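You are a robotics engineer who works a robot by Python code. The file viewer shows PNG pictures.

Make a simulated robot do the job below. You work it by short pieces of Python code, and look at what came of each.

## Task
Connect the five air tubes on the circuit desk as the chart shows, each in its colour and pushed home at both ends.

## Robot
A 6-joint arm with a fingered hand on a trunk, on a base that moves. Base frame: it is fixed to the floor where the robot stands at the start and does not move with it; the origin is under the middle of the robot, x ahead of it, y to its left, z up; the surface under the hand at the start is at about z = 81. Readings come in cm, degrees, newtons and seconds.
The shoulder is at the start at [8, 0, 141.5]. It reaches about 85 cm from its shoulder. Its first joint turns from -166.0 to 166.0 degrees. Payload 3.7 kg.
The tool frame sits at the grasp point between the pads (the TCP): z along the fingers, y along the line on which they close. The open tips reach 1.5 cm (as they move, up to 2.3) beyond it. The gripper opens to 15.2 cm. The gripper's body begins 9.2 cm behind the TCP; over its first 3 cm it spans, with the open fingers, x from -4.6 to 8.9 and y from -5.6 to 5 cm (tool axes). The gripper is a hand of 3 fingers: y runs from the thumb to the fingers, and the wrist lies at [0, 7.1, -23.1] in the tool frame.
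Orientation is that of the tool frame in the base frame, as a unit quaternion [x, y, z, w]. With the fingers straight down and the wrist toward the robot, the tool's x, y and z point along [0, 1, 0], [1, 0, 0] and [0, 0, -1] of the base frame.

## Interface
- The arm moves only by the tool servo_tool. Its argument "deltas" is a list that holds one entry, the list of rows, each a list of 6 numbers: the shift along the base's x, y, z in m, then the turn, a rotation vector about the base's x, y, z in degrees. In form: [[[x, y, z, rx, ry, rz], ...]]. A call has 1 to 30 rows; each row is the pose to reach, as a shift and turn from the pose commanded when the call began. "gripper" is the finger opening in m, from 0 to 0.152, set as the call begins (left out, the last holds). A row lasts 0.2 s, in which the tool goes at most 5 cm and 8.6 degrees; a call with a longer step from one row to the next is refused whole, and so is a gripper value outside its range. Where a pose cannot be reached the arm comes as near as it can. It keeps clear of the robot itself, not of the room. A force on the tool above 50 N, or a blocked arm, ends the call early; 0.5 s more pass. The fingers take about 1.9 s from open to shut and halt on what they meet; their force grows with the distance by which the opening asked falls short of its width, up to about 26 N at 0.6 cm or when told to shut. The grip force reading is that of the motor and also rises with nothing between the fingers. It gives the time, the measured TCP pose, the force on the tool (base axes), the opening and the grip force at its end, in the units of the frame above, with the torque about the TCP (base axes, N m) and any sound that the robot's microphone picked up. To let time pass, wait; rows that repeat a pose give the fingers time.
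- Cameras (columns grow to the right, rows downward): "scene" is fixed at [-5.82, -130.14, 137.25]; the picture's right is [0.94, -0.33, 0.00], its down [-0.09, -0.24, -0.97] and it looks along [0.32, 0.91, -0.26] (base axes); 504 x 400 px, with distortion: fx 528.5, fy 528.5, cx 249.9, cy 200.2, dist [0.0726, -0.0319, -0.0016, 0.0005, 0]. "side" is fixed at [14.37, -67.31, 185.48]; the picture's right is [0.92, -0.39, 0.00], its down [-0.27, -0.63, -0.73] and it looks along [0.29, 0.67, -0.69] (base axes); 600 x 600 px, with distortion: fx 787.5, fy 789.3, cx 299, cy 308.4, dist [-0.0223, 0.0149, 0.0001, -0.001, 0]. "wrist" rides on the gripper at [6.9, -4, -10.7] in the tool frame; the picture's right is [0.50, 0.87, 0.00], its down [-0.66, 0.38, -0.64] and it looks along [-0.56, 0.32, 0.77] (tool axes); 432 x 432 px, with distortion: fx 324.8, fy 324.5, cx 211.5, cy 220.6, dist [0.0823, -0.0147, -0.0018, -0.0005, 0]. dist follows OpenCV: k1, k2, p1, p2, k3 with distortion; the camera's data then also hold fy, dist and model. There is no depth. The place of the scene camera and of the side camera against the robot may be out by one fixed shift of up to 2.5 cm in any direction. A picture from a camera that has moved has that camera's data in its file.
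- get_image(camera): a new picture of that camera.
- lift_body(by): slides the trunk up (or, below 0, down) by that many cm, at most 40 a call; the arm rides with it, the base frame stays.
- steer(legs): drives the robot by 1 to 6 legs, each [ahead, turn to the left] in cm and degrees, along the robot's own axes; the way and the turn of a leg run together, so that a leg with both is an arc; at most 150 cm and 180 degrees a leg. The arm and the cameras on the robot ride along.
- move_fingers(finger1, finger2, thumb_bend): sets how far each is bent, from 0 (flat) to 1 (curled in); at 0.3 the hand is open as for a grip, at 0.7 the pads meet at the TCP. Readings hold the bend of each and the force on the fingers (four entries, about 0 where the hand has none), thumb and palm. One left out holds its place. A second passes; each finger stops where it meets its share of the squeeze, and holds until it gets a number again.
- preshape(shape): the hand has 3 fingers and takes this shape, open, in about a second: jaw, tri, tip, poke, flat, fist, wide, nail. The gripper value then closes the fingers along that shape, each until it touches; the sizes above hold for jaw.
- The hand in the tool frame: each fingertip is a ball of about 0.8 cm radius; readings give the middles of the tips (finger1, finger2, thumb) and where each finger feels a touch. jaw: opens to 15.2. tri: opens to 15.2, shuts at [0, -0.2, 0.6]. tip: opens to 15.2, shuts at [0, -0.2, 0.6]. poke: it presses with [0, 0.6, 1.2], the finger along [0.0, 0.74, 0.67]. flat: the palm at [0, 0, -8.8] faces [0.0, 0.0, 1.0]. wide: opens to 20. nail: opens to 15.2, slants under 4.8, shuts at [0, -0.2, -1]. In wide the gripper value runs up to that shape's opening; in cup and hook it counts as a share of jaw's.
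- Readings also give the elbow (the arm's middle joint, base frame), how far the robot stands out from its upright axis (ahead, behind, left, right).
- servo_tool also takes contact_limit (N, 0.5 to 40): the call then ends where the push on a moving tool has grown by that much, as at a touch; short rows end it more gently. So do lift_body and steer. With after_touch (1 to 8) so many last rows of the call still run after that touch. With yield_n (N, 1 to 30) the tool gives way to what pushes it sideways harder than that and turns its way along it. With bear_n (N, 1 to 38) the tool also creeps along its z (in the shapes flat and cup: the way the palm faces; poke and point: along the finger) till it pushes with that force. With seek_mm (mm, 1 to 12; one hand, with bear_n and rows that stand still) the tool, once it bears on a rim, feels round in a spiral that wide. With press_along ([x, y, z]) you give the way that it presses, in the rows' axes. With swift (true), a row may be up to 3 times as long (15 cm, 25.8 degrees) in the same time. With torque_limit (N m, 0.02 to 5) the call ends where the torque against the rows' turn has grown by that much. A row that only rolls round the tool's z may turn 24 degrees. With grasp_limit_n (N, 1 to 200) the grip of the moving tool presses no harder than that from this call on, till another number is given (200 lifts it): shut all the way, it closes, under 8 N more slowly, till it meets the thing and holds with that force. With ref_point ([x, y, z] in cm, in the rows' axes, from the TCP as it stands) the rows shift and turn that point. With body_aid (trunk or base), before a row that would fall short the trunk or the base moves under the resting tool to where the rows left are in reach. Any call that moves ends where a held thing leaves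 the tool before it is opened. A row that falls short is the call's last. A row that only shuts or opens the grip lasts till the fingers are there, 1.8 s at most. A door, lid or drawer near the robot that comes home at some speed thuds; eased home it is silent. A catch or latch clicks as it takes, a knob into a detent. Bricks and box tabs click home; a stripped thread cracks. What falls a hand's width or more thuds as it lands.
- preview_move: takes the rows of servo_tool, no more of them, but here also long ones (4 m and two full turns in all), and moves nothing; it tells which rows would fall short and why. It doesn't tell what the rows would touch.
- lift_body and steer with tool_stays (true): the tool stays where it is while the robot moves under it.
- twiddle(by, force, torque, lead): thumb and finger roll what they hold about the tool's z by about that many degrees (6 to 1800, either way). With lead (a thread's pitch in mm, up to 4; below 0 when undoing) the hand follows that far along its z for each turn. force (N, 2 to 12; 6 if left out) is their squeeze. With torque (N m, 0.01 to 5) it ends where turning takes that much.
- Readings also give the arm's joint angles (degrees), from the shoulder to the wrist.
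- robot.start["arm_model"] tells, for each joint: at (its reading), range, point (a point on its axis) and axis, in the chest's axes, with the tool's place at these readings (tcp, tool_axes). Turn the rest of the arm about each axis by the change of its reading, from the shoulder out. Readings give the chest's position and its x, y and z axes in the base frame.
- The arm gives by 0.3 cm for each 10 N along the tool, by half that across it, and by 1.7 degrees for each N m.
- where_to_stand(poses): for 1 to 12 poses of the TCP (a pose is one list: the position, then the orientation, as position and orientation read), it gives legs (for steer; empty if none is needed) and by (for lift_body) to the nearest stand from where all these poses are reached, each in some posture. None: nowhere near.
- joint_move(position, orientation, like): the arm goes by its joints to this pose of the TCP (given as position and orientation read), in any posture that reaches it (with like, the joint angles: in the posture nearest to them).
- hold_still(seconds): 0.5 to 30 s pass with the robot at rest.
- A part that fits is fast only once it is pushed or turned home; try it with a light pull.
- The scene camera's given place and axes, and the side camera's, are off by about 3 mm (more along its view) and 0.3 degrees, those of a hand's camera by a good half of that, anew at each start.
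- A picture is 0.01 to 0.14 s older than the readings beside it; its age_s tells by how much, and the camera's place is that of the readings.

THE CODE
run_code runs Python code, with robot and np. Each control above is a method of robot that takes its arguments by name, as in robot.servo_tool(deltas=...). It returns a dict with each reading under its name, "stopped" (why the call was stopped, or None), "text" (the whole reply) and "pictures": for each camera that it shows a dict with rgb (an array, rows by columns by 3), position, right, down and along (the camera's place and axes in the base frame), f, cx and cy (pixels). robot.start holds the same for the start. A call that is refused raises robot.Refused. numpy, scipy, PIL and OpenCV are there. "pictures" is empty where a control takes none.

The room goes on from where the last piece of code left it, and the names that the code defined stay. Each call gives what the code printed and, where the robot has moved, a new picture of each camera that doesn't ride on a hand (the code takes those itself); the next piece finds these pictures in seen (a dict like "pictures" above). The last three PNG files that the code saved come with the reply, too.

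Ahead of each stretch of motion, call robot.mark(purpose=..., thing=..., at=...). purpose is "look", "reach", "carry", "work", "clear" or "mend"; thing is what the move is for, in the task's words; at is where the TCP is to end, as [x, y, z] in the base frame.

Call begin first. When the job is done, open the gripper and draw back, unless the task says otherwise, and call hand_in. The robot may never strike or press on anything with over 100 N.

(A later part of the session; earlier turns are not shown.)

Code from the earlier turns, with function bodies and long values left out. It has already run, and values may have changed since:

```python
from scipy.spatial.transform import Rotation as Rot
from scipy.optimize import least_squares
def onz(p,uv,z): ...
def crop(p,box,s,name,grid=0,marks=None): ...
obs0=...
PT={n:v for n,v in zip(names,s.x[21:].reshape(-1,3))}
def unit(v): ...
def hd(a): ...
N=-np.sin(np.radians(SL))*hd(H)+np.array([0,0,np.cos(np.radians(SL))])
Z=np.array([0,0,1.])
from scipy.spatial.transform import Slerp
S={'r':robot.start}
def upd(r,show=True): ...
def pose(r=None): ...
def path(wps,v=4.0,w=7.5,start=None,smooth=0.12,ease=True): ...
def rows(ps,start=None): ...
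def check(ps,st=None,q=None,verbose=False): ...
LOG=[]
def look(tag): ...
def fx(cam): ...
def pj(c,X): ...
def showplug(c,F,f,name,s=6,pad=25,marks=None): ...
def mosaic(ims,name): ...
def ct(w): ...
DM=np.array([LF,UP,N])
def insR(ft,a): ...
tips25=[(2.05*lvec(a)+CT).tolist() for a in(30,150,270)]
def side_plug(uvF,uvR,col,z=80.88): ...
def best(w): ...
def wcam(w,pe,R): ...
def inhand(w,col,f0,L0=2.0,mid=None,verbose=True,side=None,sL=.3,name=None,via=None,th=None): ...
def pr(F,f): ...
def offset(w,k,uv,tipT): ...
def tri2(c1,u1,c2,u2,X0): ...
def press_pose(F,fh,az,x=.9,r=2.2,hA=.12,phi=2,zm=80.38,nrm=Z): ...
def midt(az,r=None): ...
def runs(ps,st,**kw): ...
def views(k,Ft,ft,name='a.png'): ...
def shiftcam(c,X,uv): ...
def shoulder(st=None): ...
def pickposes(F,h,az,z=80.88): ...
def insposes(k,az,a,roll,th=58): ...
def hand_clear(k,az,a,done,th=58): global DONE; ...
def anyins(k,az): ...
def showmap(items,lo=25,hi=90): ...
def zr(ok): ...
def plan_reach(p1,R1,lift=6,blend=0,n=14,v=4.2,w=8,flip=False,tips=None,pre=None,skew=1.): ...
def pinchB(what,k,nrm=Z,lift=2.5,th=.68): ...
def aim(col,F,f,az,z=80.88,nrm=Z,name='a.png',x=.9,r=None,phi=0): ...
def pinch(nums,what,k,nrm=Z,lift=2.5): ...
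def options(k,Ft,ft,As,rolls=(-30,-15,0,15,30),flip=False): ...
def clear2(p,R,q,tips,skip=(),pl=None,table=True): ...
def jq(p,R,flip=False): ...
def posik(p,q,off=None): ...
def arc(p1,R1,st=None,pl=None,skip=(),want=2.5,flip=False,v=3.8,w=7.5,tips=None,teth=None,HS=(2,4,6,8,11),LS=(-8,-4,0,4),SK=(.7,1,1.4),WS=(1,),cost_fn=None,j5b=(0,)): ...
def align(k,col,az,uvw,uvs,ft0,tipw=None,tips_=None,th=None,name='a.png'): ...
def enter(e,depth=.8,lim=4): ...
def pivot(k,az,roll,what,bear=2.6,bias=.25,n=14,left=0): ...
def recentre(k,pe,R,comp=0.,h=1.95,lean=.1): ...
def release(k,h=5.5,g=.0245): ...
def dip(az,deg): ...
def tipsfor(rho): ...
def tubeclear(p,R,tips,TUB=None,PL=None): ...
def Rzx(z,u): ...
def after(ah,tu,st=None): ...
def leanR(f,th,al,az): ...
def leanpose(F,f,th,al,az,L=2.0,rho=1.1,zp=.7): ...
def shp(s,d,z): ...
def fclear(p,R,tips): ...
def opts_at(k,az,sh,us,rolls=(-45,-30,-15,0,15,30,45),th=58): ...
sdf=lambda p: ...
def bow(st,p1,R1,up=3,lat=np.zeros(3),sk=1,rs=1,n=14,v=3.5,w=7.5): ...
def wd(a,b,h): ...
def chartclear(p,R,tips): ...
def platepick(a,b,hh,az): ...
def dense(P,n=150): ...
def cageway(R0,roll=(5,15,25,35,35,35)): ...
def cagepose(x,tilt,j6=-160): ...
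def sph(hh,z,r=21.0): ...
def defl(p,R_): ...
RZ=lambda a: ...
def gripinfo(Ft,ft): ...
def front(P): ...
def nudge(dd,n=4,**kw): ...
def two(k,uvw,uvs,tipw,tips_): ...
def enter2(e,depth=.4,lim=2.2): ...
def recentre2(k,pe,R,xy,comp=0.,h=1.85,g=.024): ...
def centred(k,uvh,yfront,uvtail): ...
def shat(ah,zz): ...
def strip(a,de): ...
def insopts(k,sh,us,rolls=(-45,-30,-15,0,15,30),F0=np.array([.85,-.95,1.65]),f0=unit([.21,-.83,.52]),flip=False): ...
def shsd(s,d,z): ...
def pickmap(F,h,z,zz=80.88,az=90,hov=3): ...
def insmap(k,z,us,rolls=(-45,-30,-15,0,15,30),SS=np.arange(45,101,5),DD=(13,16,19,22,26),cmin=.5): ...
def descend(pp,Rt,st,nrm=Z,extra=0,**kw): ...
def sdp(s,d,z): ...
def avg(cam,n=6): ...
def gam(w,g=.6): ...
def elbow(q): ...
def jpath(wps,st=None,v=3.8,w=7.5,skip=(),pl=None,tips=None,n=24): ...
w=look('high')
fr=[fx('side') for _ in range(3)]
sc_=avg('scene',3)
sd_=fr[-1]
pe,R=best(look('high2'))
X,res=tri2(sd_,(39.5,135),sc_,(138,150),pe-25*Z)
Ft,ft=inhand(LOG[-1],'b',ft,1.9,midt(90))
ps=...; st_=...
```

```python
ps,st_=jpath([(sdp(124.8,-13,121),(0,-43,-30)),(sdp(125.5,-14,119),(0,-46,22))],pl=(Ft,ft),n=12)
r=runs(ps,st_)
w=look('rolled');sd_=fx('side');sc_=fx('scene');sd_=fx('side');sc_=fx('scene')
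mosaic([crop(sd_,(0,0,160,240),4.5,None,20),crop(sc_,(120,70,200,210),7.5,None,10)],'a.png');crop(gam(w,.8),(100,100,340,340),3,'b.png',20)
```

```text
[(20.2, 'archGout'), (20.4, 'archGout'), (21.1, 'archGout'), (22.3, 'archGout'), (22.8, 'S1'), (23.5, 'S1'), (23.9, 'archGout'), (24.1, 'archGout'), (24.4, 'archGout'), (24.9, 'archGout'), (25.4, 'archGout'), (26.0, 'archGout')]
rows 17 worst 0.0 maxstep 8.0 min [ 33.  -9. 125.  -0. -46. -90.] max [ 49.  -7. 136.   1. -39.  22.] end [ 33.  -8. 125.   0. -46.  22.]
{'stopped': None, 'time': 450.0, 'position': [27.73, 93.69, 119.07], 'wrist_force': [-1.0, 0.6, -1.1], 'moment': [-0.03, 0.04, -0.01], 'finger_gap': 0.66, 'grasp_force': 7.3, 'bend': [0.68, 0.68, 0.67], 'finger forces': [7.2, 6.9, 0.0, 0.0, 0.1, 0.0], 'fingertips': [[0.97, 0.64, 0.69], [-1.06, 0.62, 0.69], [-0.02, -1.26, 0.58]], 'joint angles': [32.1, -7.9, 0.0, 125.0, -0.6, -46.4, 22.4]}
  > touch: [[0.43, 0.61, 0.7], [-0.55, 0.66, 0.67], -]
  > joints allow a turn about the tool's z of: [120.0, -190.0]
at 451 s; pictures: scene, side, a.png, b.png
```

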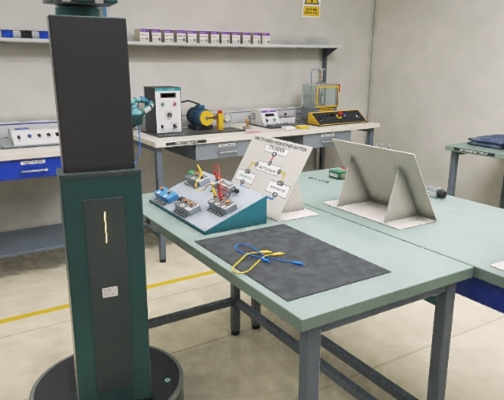

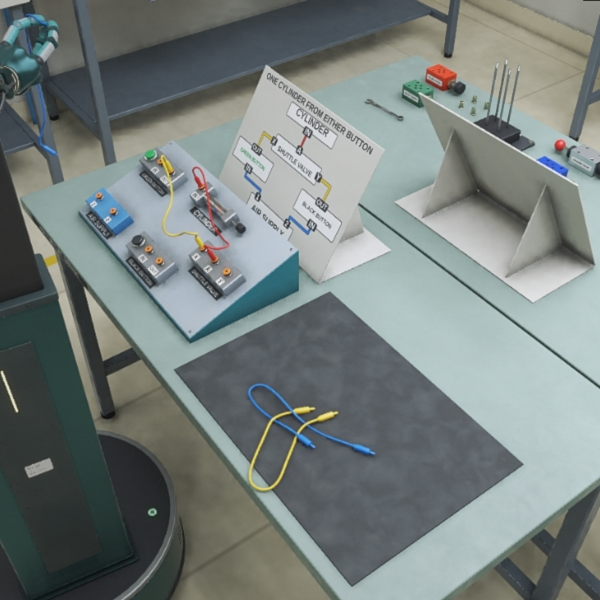

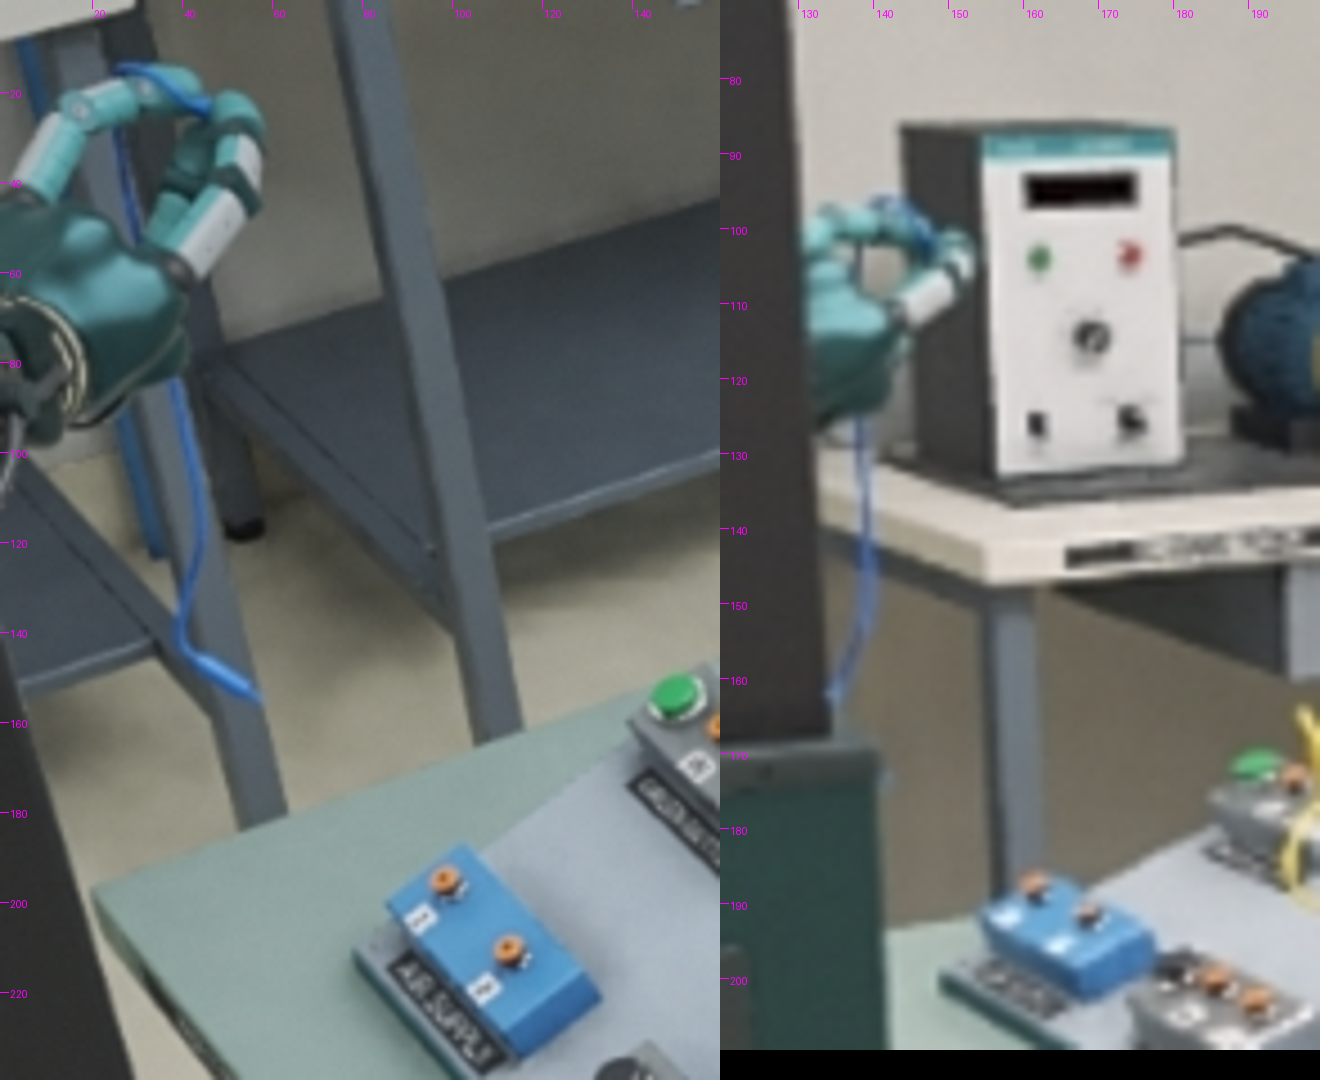

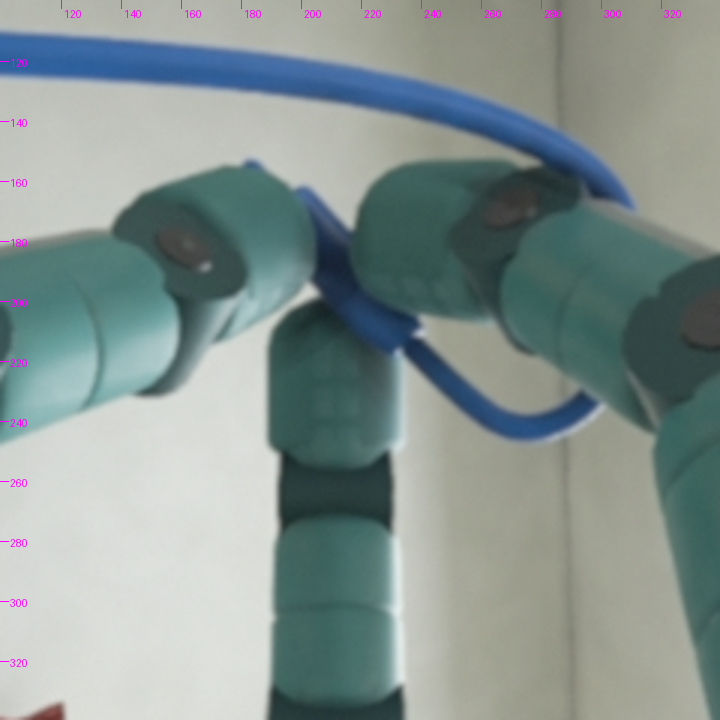

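```python
sd_=fx('side');sc_=fx('scene')
Xt,res=tri2(sd_,(57,155.5),sc_,(142.3,173.3),pose()[0]-30*Z);print('tip',np.round(sdf(Xt),1),Xt[2],res,'TCP',np.round(sdf(pose()[0]),1))
for g0 in(hd(-60),hd(10)):
    s_=least_squares(lambda X:np.r_[pj(sd_,X)[0]-(42.5,145),(np.linalg.norm(X-Xt)-3.76)*5],Xt-3.7*g0);d=unit(Xt-s_.x);print('head %.0f tilt %.0f'%(np.degrees(np.arctan2(d[1],d[0])),np.degrees(np.arcsin(d[2]))),s_.fun)
for s_,d_ in((118,-4.5),(121,-6),(123,-10),(124,-15),(124,-20)):
    out=[]
    for h_ in range(-180,31,20):
        p,Rr=press_pose(sdp(s_,d_,80.58),hd(h_),90,r=2.05,zm=80.08,phi=0);q=jq(p,Rr);q2=jq(p+2.4*Z,Rr)
        out.append('%d:'%h_+('-' if np.isnan(q).any() else '%d/%d/%d c%.1f'%(q[2],q2[4],q[5],clear2(p,Rr,q,tips25,table=False)[0])))
    print(s_,d_,out)
mosaic([crop(sd_,(30,125,70,165),16,None,5),crop(sc_,(128,150,150,180),21,None,5)],'a.png')
```

```text
tip [126.2 -10.7] 90.02777736733552 [ 0.38 -0.01 -0.36 -0.05] TCP [125.6 -13.9]
head -31 tilt -40 [0.18 0.13 0.21]
head -31 tilt -40 [0.18 0.13 0.21]
118 -4.5 ['-180:58/-111/50 c1.7', '-160:51/-116/33 c0.8', '-140:46/-119/16 c0.5', '-120:44/-120/0 c1.2', '-100:46/-119/-17 c2.4', '-80:51/-116/-34 c3.6', '-60:59/-110/-51 c3.1', '-40:67/-102/-68 c2.4', '-20:74/-91/-84 c2.0', '0:81/-79/-101 c1.9', '20:86/-67/-121 c2.3']
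121 -6 ['-180:46/-106/49 c1.1', '-160:33/-110/32 c1.4', '-140:14/-112/14 c2.3', '-120:-', '-100:-', '-80:32/-111/-30 c3.1', '-60:45/-106/-48 c2.6', '-40:56/-99/-65 c2.5', '-20:65/-90/-82 c2.8', '0:73/-78/-99 c3.4', '20:79/-66/-120 c4.1']
123 -10 ['-180:-', '-160:-', '-140:-', '-120:-', '-100:-', '-80:-', '-60:-', '-40:36/-93/-62 c3.5', '-20:51/-84/-81 c4.1', '0:62/-74/-100 c4.2', '20:69/-62/-121 c2.9']
124 -15 ['-180:-', '-160:-', '-140:-', '-120:-', '-100:-', '-80:-', '-60:-', '-40:-', '-20:28/-76/-77 c4.5', '0:47/-67/-100 c4.1', '20:57/-57/-123 c3.0']
124 -20 ['-180:-', '-160:-', '-140:-', '-120:-', '-100:-', '-80:-', '-60:-', '-40:-', '-20:-', '0:20/-58/-93 c3.1', '20:41/-50/-123 c1.8']
at 451 s; pictures: a.png
```

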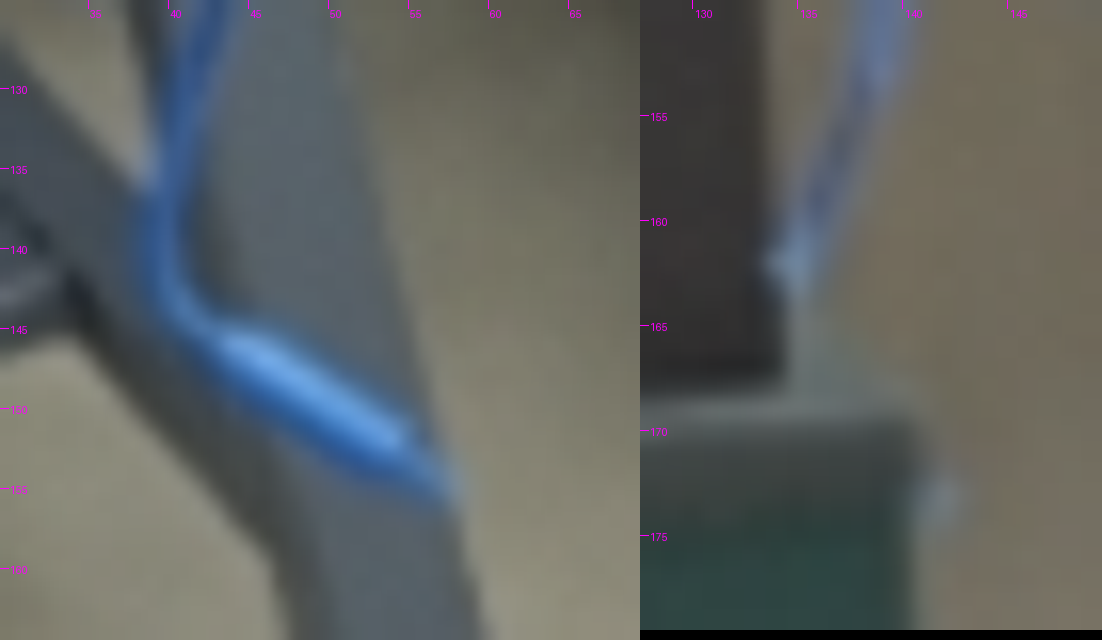

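```python
k='S1';w=LOG[-1];pe,R=best(w)
Ft,ft=inhand(w,'b',ft,2.0,midt(90),th=47)
print(insopts('S1',shoulder(),range(120,196,15),F0=Ft,f0=ft))
Ri=insR(ft,155);ph=PT[k]+1.6*N-Ri@(Ft+.96*ft);print(jq(ph,Ri),np.round(sdf(ph),1),R[:,2],Ri[:,2])
axp=unit(np.cross(Z,R[:,2]))
RA=Rot.from_rotvec(np.radians(18)*axp).as_matrix()@R
sl=Slerp([0,1],Rot.from_matrix([RA,Ri]))
WP=[(sdp(121.6,-16.6,109.5),RA),(sdp(126,-11.5,100.5),sl(.2).as_matrix()),(sdp(120.5,-6,95),sl(.62).as_matrix()),(ph,Ri)]
ps=path(WP,v=3.0,w=6.5,start=(pe,R),smooth=.2);wv,Q=check(ps,verbose=True)
print([(round(float(c_),1),n_) for c_,n_ in[clear2(p,Rr,q,S['r']['fingertips'],[k],(Ft,ft)) for (p,Rr),q in zip(ps,Q[1:])]][-8:])
print([np.round(sdf(p),0).tolist()+[round(p[2])] for p,Rr in ps]);print(robot.preview_move(deltas=[rows(ps,(pe,R))])['text'])
```

```text
F [-0.08 -0.87  2.1 ] tip [-0.07 -1.49  2.68] theta 46.9 az -89.3 L 2.06 off [ 0.04 -0.   -0.  ]
['u120 j3=78 j6=120 r(-45, 30) c1.3', 'u135 j3=83 j6=107 r(-45, 15) c1.3', 'u150 j3=88 j6=93 r(-45, 0) c1.3', 'u165 j3=93 j6=77 r(-45, -15) c1.3', 'u180 j3=97 j6=60 r(-45, -30) c1.3', 'u195 j3=101 j6=39 r(-45, -45) c1.3']
[ 19.55  -3.06  94.84 -24.62 -82.56  87.83] [111.7 -10.6] [0.65 0.69 0.31] [ 0.9  -0.11 -0.42]
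[[ 32.  -8. 125.  -1. -46.  22.]
 [ 33.  -8. 125.   1. -47.  22.]
 [ 35.  -9. 124.   4. -50.  19.]
 [ 39.  -9. 123.   8. -54.  16.]
 [ 41.  -9. 122.   9. -56.  15.]
 [ 39. -10. 119.   7. -57.  19.]
 [ 35. -10. 116.   2. -55.  26.]
 [ 29.  -9. 112.  -7. -53.  37.]
 [ 23.  -9. 108. -15. -53.  48.]
 [ 17.  -8. 106. -21. -56.  59.]
 [ 13.  -8. 104. -26. -61.  69.]
 [  9.  -7. 103. -29. -67.  77.]
 [  7.  -7. 102. -30. -73.  83.]
 [  7.  -6. 100. -29. -76.  87.]
 [ 10.  -5.  99. -28. -79.  88.]
 [ 15.  -4.  97. -26. -81.  88.]
 [ 18.  -4.  96. -25. -82.  88.]
 [ 20.  -3.  95. -25. -83.  88.]]
rows 17 worst 0.0 maxstep 11.0 min [  7. -10.  95. -30. -83.  15.] max [ 41.  -3. 125.   9. -46.  88.] end [ 20.  -3.  95. -25. -83.  88.]
[(13.4, 'table'), (12.3, 'table'), (11.1, 'table'), (8.8, 'box0'), (6.2, 'box0'), (3.9, 'box0'), (2.8, 'box0'), (2.2, 'box0')]
[[125.0, -14.0, 118], [124.0, -15.0, 116], [123.0, -15.0, 114], [123.0, -16.0, 111], [123.0, -16.0, 109], [123.0, -15.0, 106], [124.0, -13.0, 104], [125.0, -12.0, 102], [125.0, -11.0, 100], [124.0, -9.0, 98], [122.0, -8.0, 97], [121.0, -7.0, 96], [119.0, -7.0, 94], [117.0, -8.0, 93], [114.0, -9.0, 92], [112.0, -10.0, 91], [112.0, -11.0, 91]]
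every row is in reach
fingertips at the last pose, as now bent (base frame): [[28.8, 80.1, 91.4], [28.4, 78.2, 91.1], [27.8, 79.5, 89.6]]
at 451 s; pictures: scene, side
```

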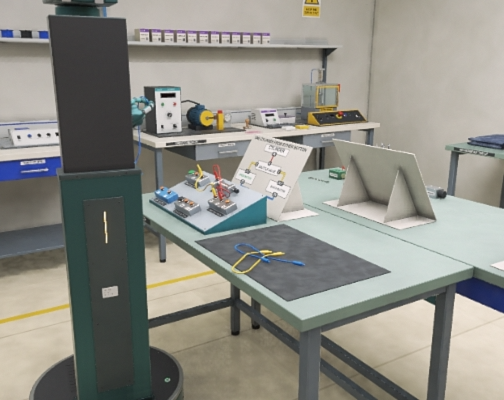

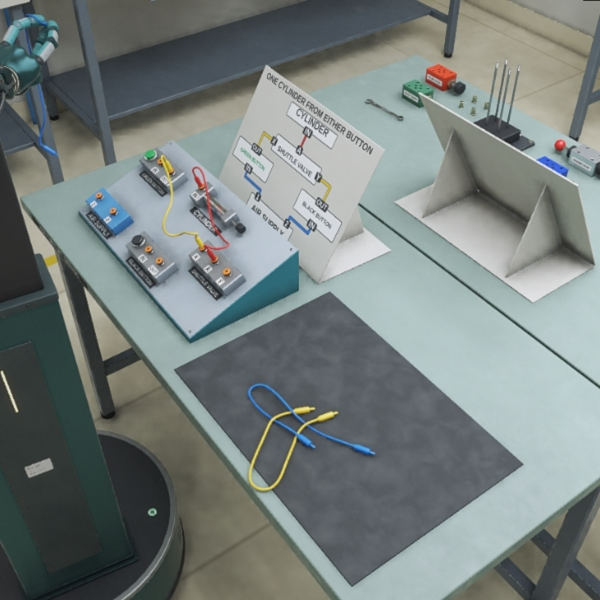

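```python
ps1=path(WP[:2],v=3.0,w=6.5,start=(pe,R),smooth=.2)
robot.mark(purpose='carry',thing='first blue tube to AIR SUPPLY 1, laying its loose end on the table',at=ph.tolist())
r=runs(ps1,(pe,R))
w=look('laid');sd_=fx('side');sc_=fx('scene')
mosaic([crop(sd_,(0,80,150,240),6,None,10),crop(gam(w,.8),(0,0,432,432),2,None,20)],'a.png')
```

```text
{'stopped': None, 'time': 453.1, 'position': [25.39, 93.49, 100.71], 'wrist_force': [0.5, 0.6, -0.6], 'moment': [0.01, 0.03, -0.02], 'finger_gap': 0.62, 'grasp_force': 7.2, 'bend': [0.68, 0.68, 0.67], 'finger forces': [7.1, 7.0, 0.0, 0.1, 0.2, 0.1], 'fingertips': [[0.97, 0.64, 0.69], [-1.06, 0.62, 0.69], [-0.02, -1.26, 0.58]], 'joint angles': [20.2, -7.4, 0.0, 105.1, -17.1, -52.5, 52.3]}
  > touch: [[0.47, 0.61, 0.67], [-0.49, 0.54, 0.66], -]
  > joints allow a turn about the tool's z of: [50.0, -230.0]
at 453 s; pictures: scene, side, a.png
```

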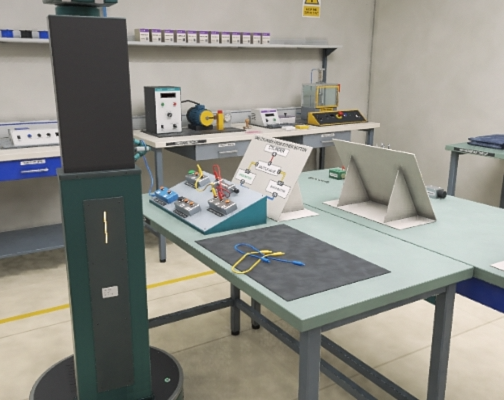

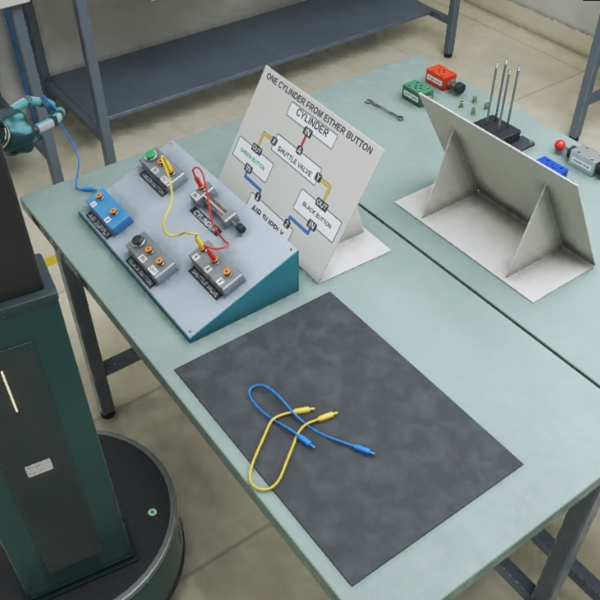

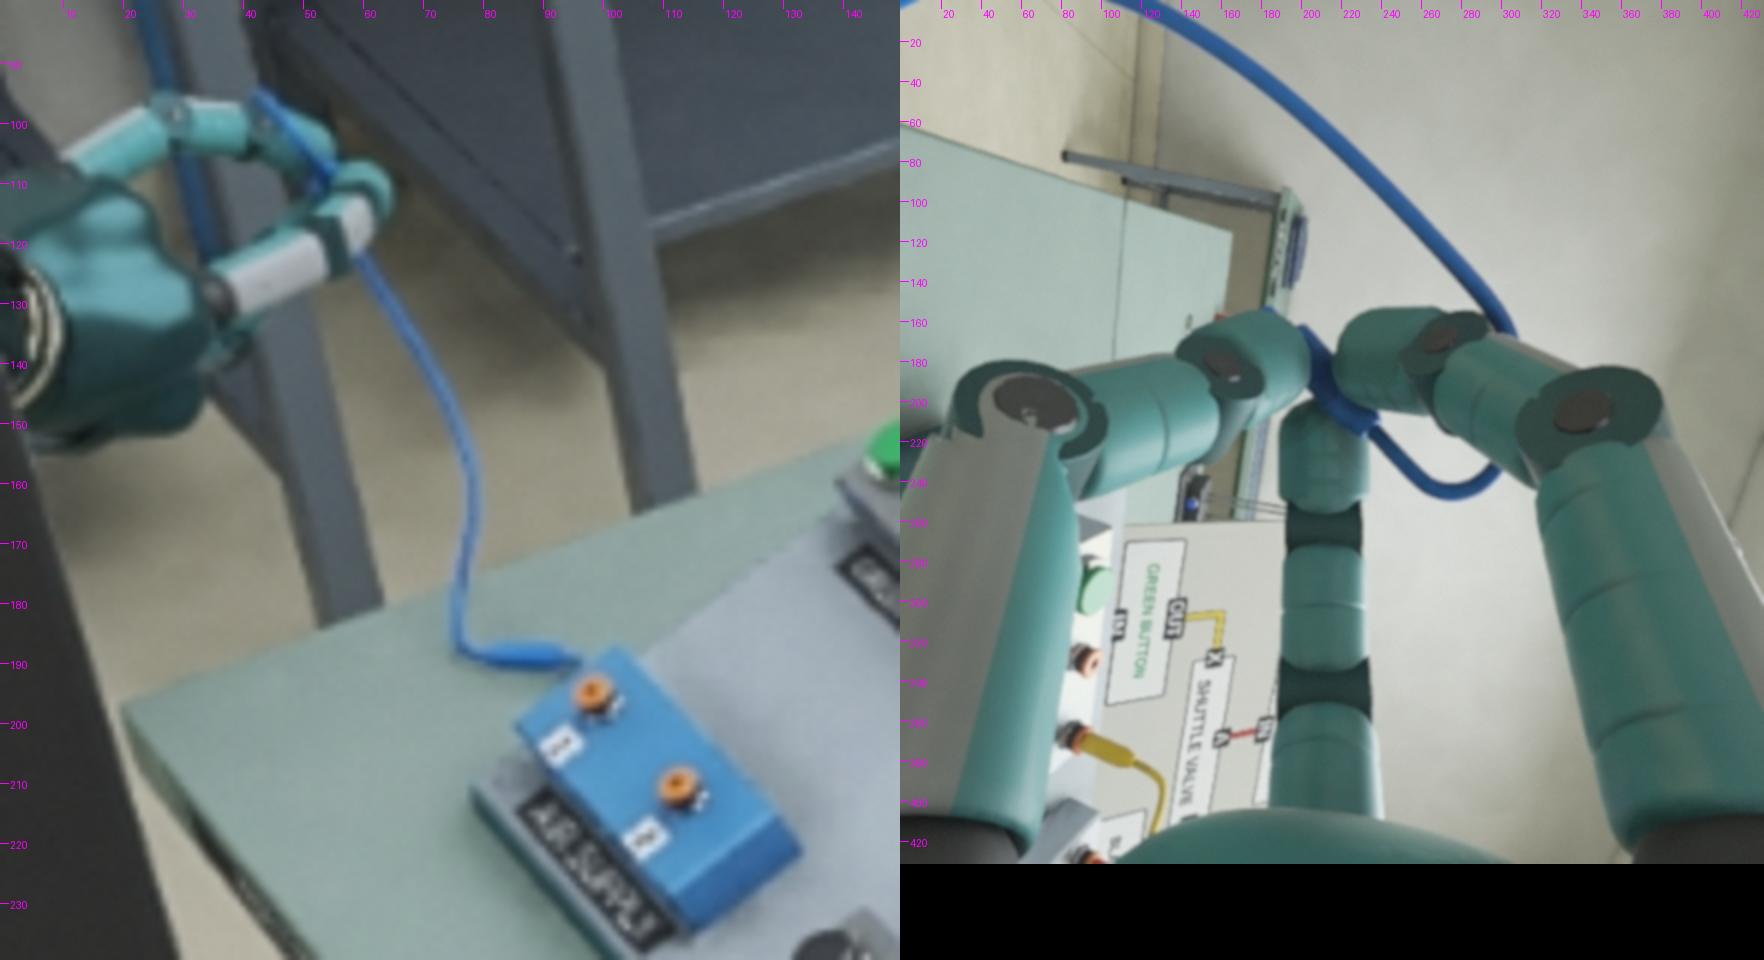

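```python
FP,fP=side_plug((92.5,189),(80,188.3),'b',80.58);print(np.round(sdf(FP),1))
pe,R=best(w)
ps2=path([(sdp(120.5,-6.5,95.5),sl(.62).as_matrix()),(ph,Ri)],v=3.0,w=6.5,start=(pe,R),smooth=.3);check(ps2)
r=runs(ps2,(pe,R))
w,c,sd_,sc_=views(k,Ft,ft)
mosaic([crop(sd_,(0,110,150,240),6,None,10),crop(gam(w,.8),(0,0,432,432),1.8,None,20)],'b.png')
```

```text
F [30.49 91.31 80.58] f [ 87.3  -48.76  -0.01] head -29.2 rms 0.54 {}
[122.7 -16. ]
rows 10 worst 0.0 maxstep 8.0 min [  7.  -8.  95. -29. -83.  52.] max [ 20.  -3. 105. -17. -52.  88.] end [ 20.  -3.  95. -25. -83.  88.]
{'stopped': None, 'time': 455.7, 'position': [27.72, 79.2, 91.04], 'wrist_force': [0.3, 0.2, -0.4], 'moment': [0.0, 0.0, -0.03], 'finger_gap': 0.61, 'grasp_force': 7.0, 'bend': [0.68, 0.68, 0.67], 'finger forces': [7.1, 6.9, 0.1, 0.0, 0.1, 0.0], 'fingertips': [[0.97, 0.64, 0.69], [-1.06, 0.62, 0.69], [-0.02, -1.26, 0.58]], 'joint angles': [19.8, -3.0, 0.0, 95.2, -24.4, -83.3, 87.6]}
  > touch: [[0.43, 0.66, 0.81], [-0.49, 0.57, 0.75], -]
  > joints allow a turn about the tool's z of: [70.0, -60.0]
tip-port (a,b,h) [-0.17  0.06  1.74] dir [-0. -0. -1.]
[[181.6, 155.0], [194.3, 169.2], [158.9, 127.9]]
[[94.8, 189.9], [92.7, 186.9], [98.1, 195.0]]
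[[160.1, 183.4], [159.3, 181.4], [161.3, 187.1]]
at 456 s; pictures: scene, side, a.png, b.png
```

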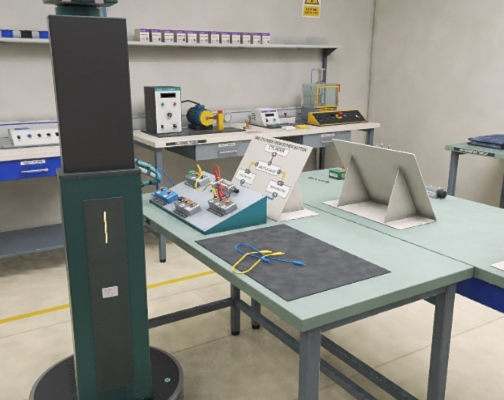

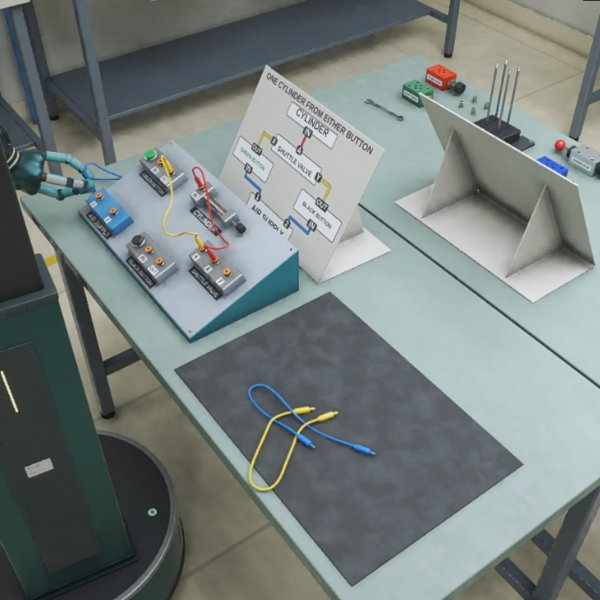

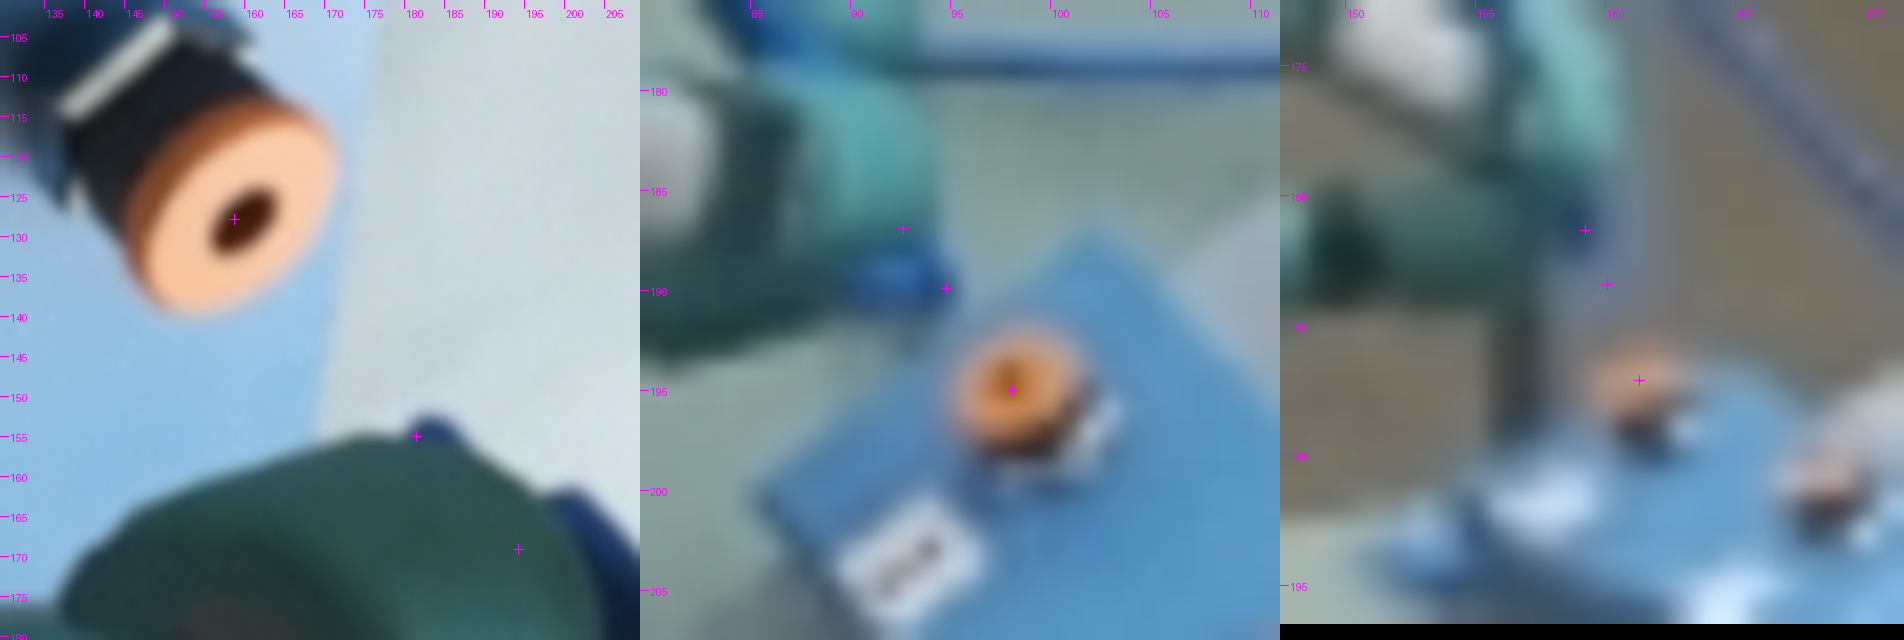

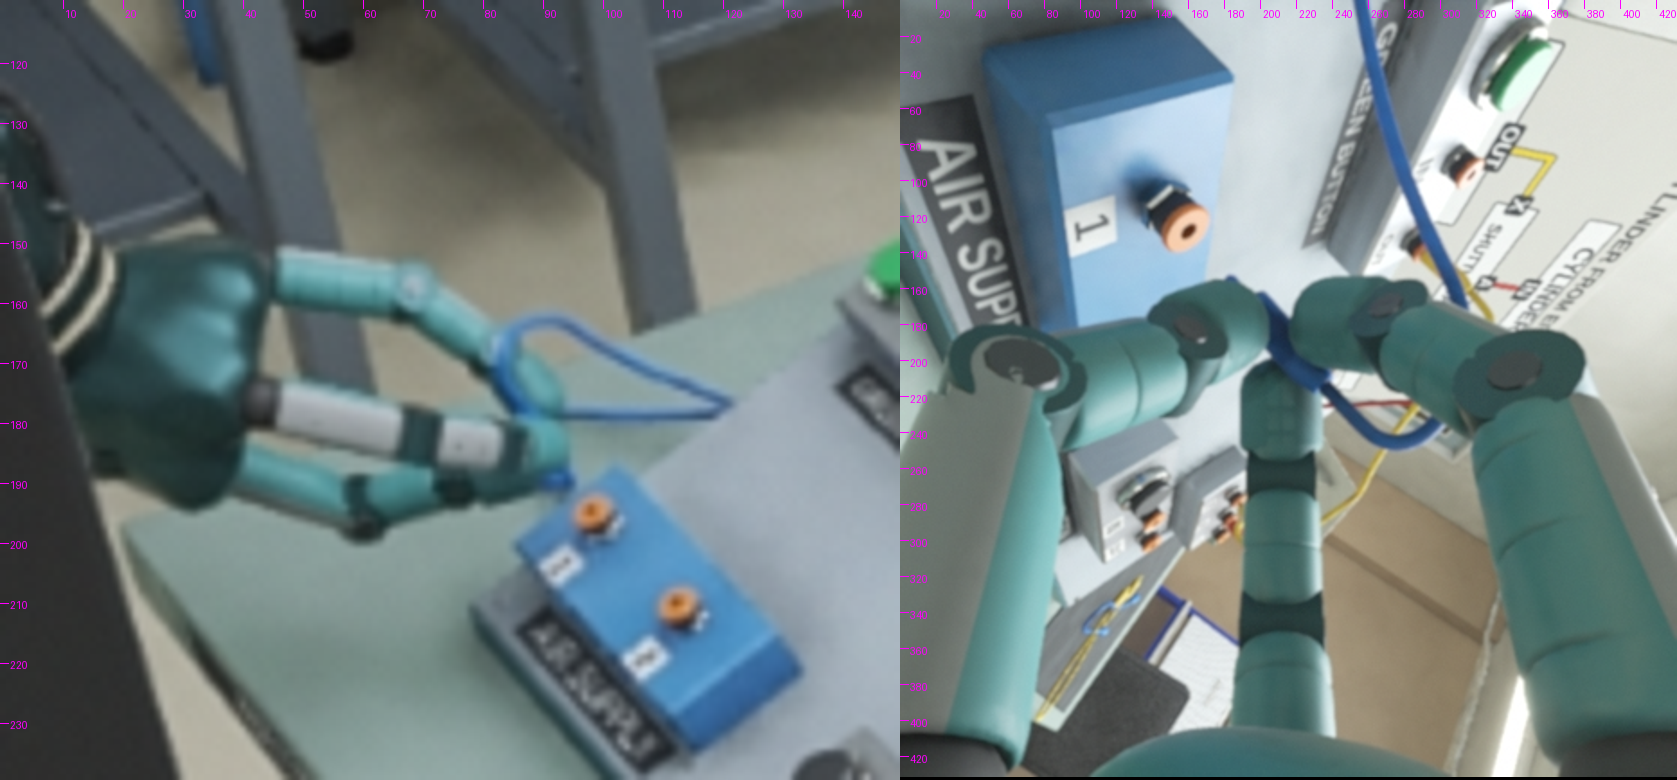

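```python
sd_=avg('side',8);sc_=avg('scene',8)
tipT=Ft+.96*ft;e0,x,R=offset(w,k,(160,128.2),tipT);s2=shiftcam(sd_,PT[k],obs0['side'][k]);M=np.array([x+R@tipT,x+R@Ft,PT[k]])
print(pj(s2,M),pj(sc_,M))
mosaic([crop(gam(sd_,.7),(86,182,104,200),45,None,2,marks=pj(s2,M)),crop(gam(sc_,.7),(154,176,168,190),55,None,2,marks=pj(sc_,M))],'a.png')
```

```text
tip-port [-0.16  0.02  1.7 ] (readings only [-0.17  0.06  1.74] )
[[ 94.71 190.33]
 [ 92.58 187.35]
 [ 98.07 195.21]] [[160.05 183.54]
 [159.21 181.47]
 [161.34 187.13]]
at 456 s; pictures: a.png
```

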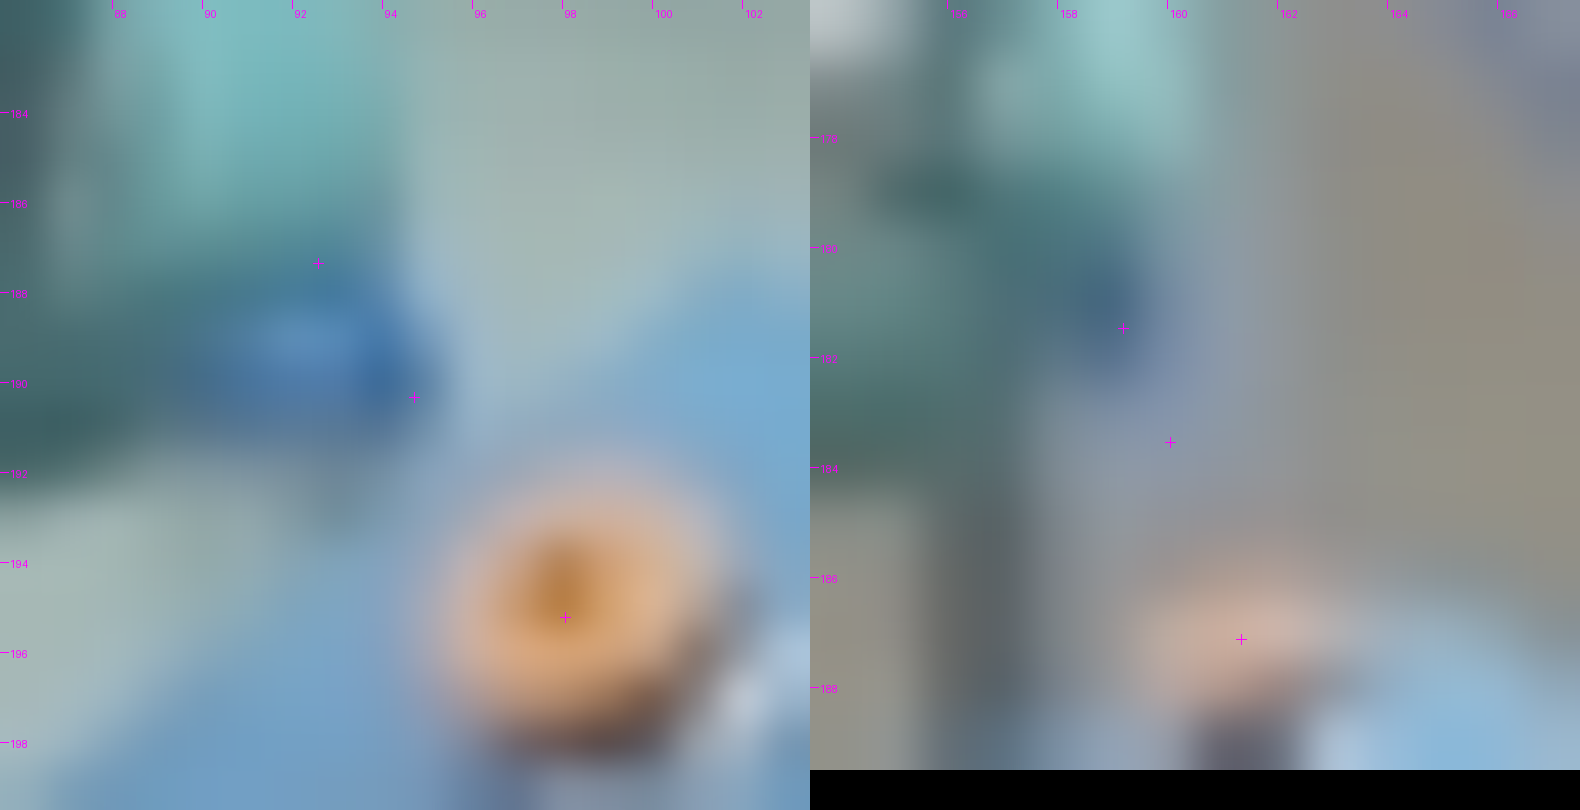

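```python
e,e0=two(k,(160,128.2),(98.2,194.8),(182.3,155.5),(94.6,190.2))
em=(e+e0)/2;print(em)
robot.mark(purpose='work',thing='first blue plug into AIR SUPPLY 1',at=(pose()[0]-2*N).tolist())
r=nudge([-em[0],-em[1],.55-em[2]])
w,c,sd_,sc_=views(k,Ft,ft);sd_=avg('side',8);crop(gam(sd_,.7),(88,184,104,200),50,'b.png',2)
```

```text
tip-port [-0.16  0.02  1.7 ] (readings only [-0.17  0.06  1.74] )
two-view [-0.16  0.01  1.74] [-0.34  0.07  0.29 -0.76]
[-0.16  0.01  1.72]
{'stopped': None, 'time': 456.8, 'position': [28.12, 79.67, 89.77], 'wrist_force': [0.5, 0.0, 0.2], 'moment': [-0.03, -0.02, 0.01], 'finger_gap': 0.61, 'grasp_force': 7.6, 'bend': [0.68, 0.68, 0.67], 'finger forces': [7.0, 7.0, 0.0, 0.0, 0.1, 0.0], 'fingertips': [[0.97, 0.64, 0.69], [-1.06, 0.62, 0.69], [-0.02, -1.26, 0.58]], 'joint angles': [20.0, -2.0, 0.0, 91.4, -24.6, -80.5, 88.5]}
  > touch: [[0.46, 0.68, 0.65], [-0.46, 0.59, 0.7], -]
  > joints allow a turn about the tool's z of: [60.0, -80.0]
tip-port (a,b,h) [ 0.31 -0.    0.32] dir [-0. -0. -1.]
[[181.6, 155.0], [194.3, 169.2], [176.7, 154.9]]
[[96.8, 193.4], [94.7, 190.5], [98.1, 195.0]]
[[160.7, 186.3], [159.9, 184.2], [161.3, 187.1]]
at 457 s; pictures: scene, side, a.png, b.png
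```

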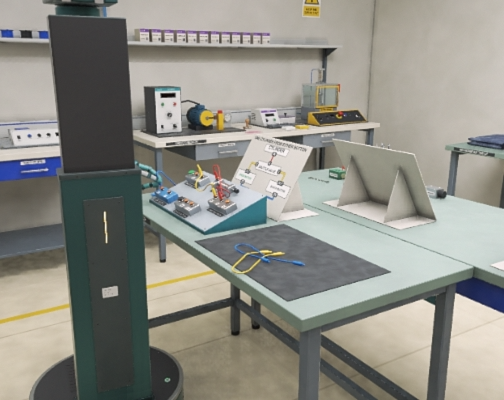

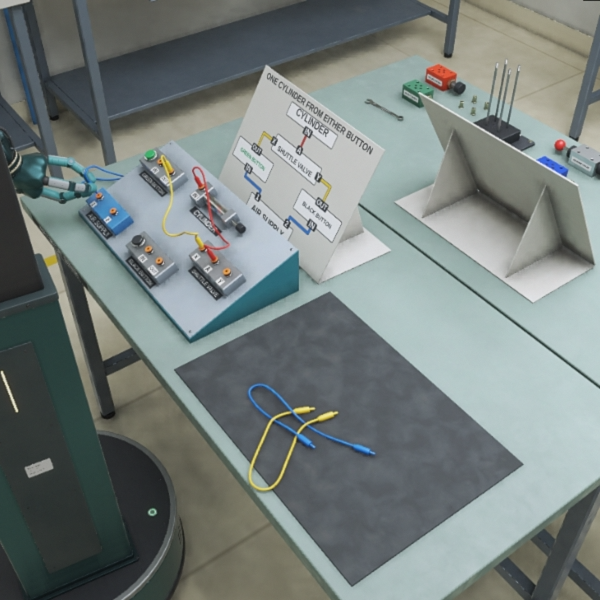

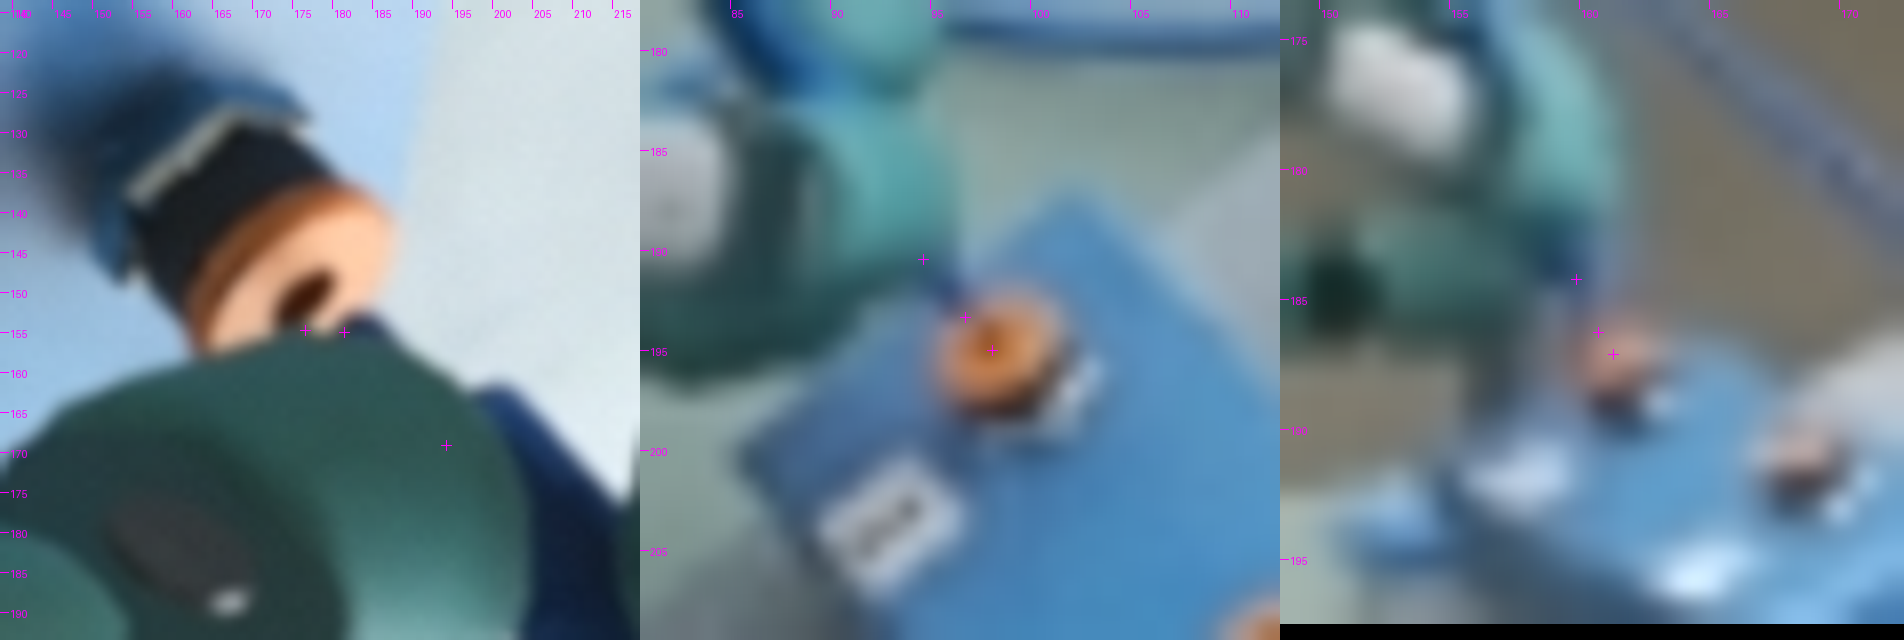

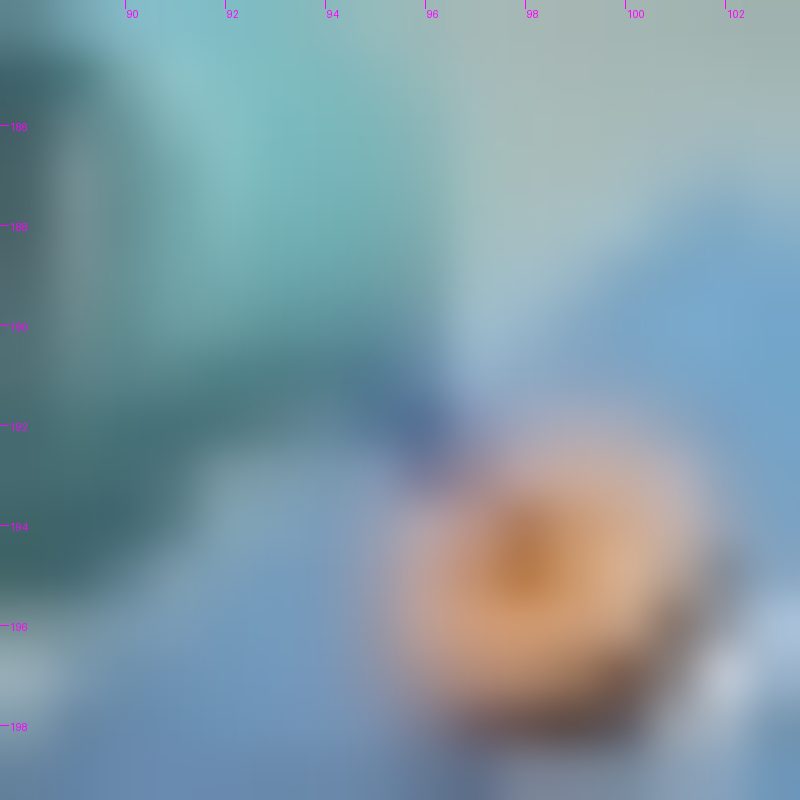

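```python
e,e0=two(k,(176.4,150.4),(98.2,194.8),(182.3,155.5),(96.4,193.0))
e2,_=two(k,(176.4,150.4),(98.1,195.1),(182.3,155.5),(96.4,193.0))
ray=unit(wcam(w,*best(w))['position']-PT[k])@DM.T;print('ray',ray)
```

```text
tip-port [ 0.18 -0.07  0.46] (readings only [ 0.31 -0.    0.32] )
two-view [ 0.2  -0.07  0.51] [ 0.01 -0.   -0.01  0.03]
tip-port [ 0.18 -0.07  0.46] (readings only [ 0.31 -0.    0.32] )
two-view [ 0.21 -0.07  0.52] [ 0.23 -0.05 -0.2   0.53]
ray [ 0.73 -0.47  0.49]
at 457 s; pictures: none, as the robot has not moved
```

```python
em=np.array([.16,-.06,.48])
hs=[.4,.3,.18,.07,-.03,-.11,-.17,-.2,-.2,-.2]
r=upd(robot.servo_tool(deltas=[[[*((np.array([-em[0],-em[1],h-em[2]])@DM)/100).tolist(),0,0,0] for h in hs]]));print('mean force',np.array(r['mean force'])@DM.T if 'mean force' in r else r.keys())
w,c,sd_,sc_=views(k,Ft,ft);mosaic([crop(gam(LOG[i]),(160,130,255,235),8,None,5) for i in(-2,-1)],'b.png')
```

```text
{'stopped': None, 'time': 458.9, 'position': [28.33, 79.48, 89.12], 'wrist_force': [-1.5, 0.8, 3.4], 'moment': [-0.01, -0.06, -0.01], 'finger_gap': 0.61, 'grasp_force': 7.1, 'bend': [0.68, 0.67, 0.67], 'finger forces': [7.4, 7.0, 0.0, 0.0, 0.1, 0.0], 'fingertips': [[0.97, 0.64, 0.69], [-1.05, 0.59, 0.82], [-0.02, -1.26, 0.58]], 'joint angles': [20.7, -2.1, 0.0, 90.0, -24.7, -78.8, 88.5]}
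  > mean force: [-1.0, 0.3, 3.02]
  > touch: [[0.48, 0.65, 0.72], [-0.46, 0.55, 0.68], -]
  > joints allow a turn about the tool's z of: [60.0, -90.0]
mean force [0.52 0.18 3.15]
tip-port (a,b,h) [ 0.02  0.01 -0.31] dir [-0.  0. -1.]
[[181.6, 155.0], [194.3, 169.2], [185.4, 159.9]]
[[98.8, 195.9], [96.6, 193.0], [98.1, 195.0]]
[[161.6, 187.8], [160.8, 185.7], [161.3, 187.1]]
at 459 s; pictures: scene, side, a.png, b.png
```

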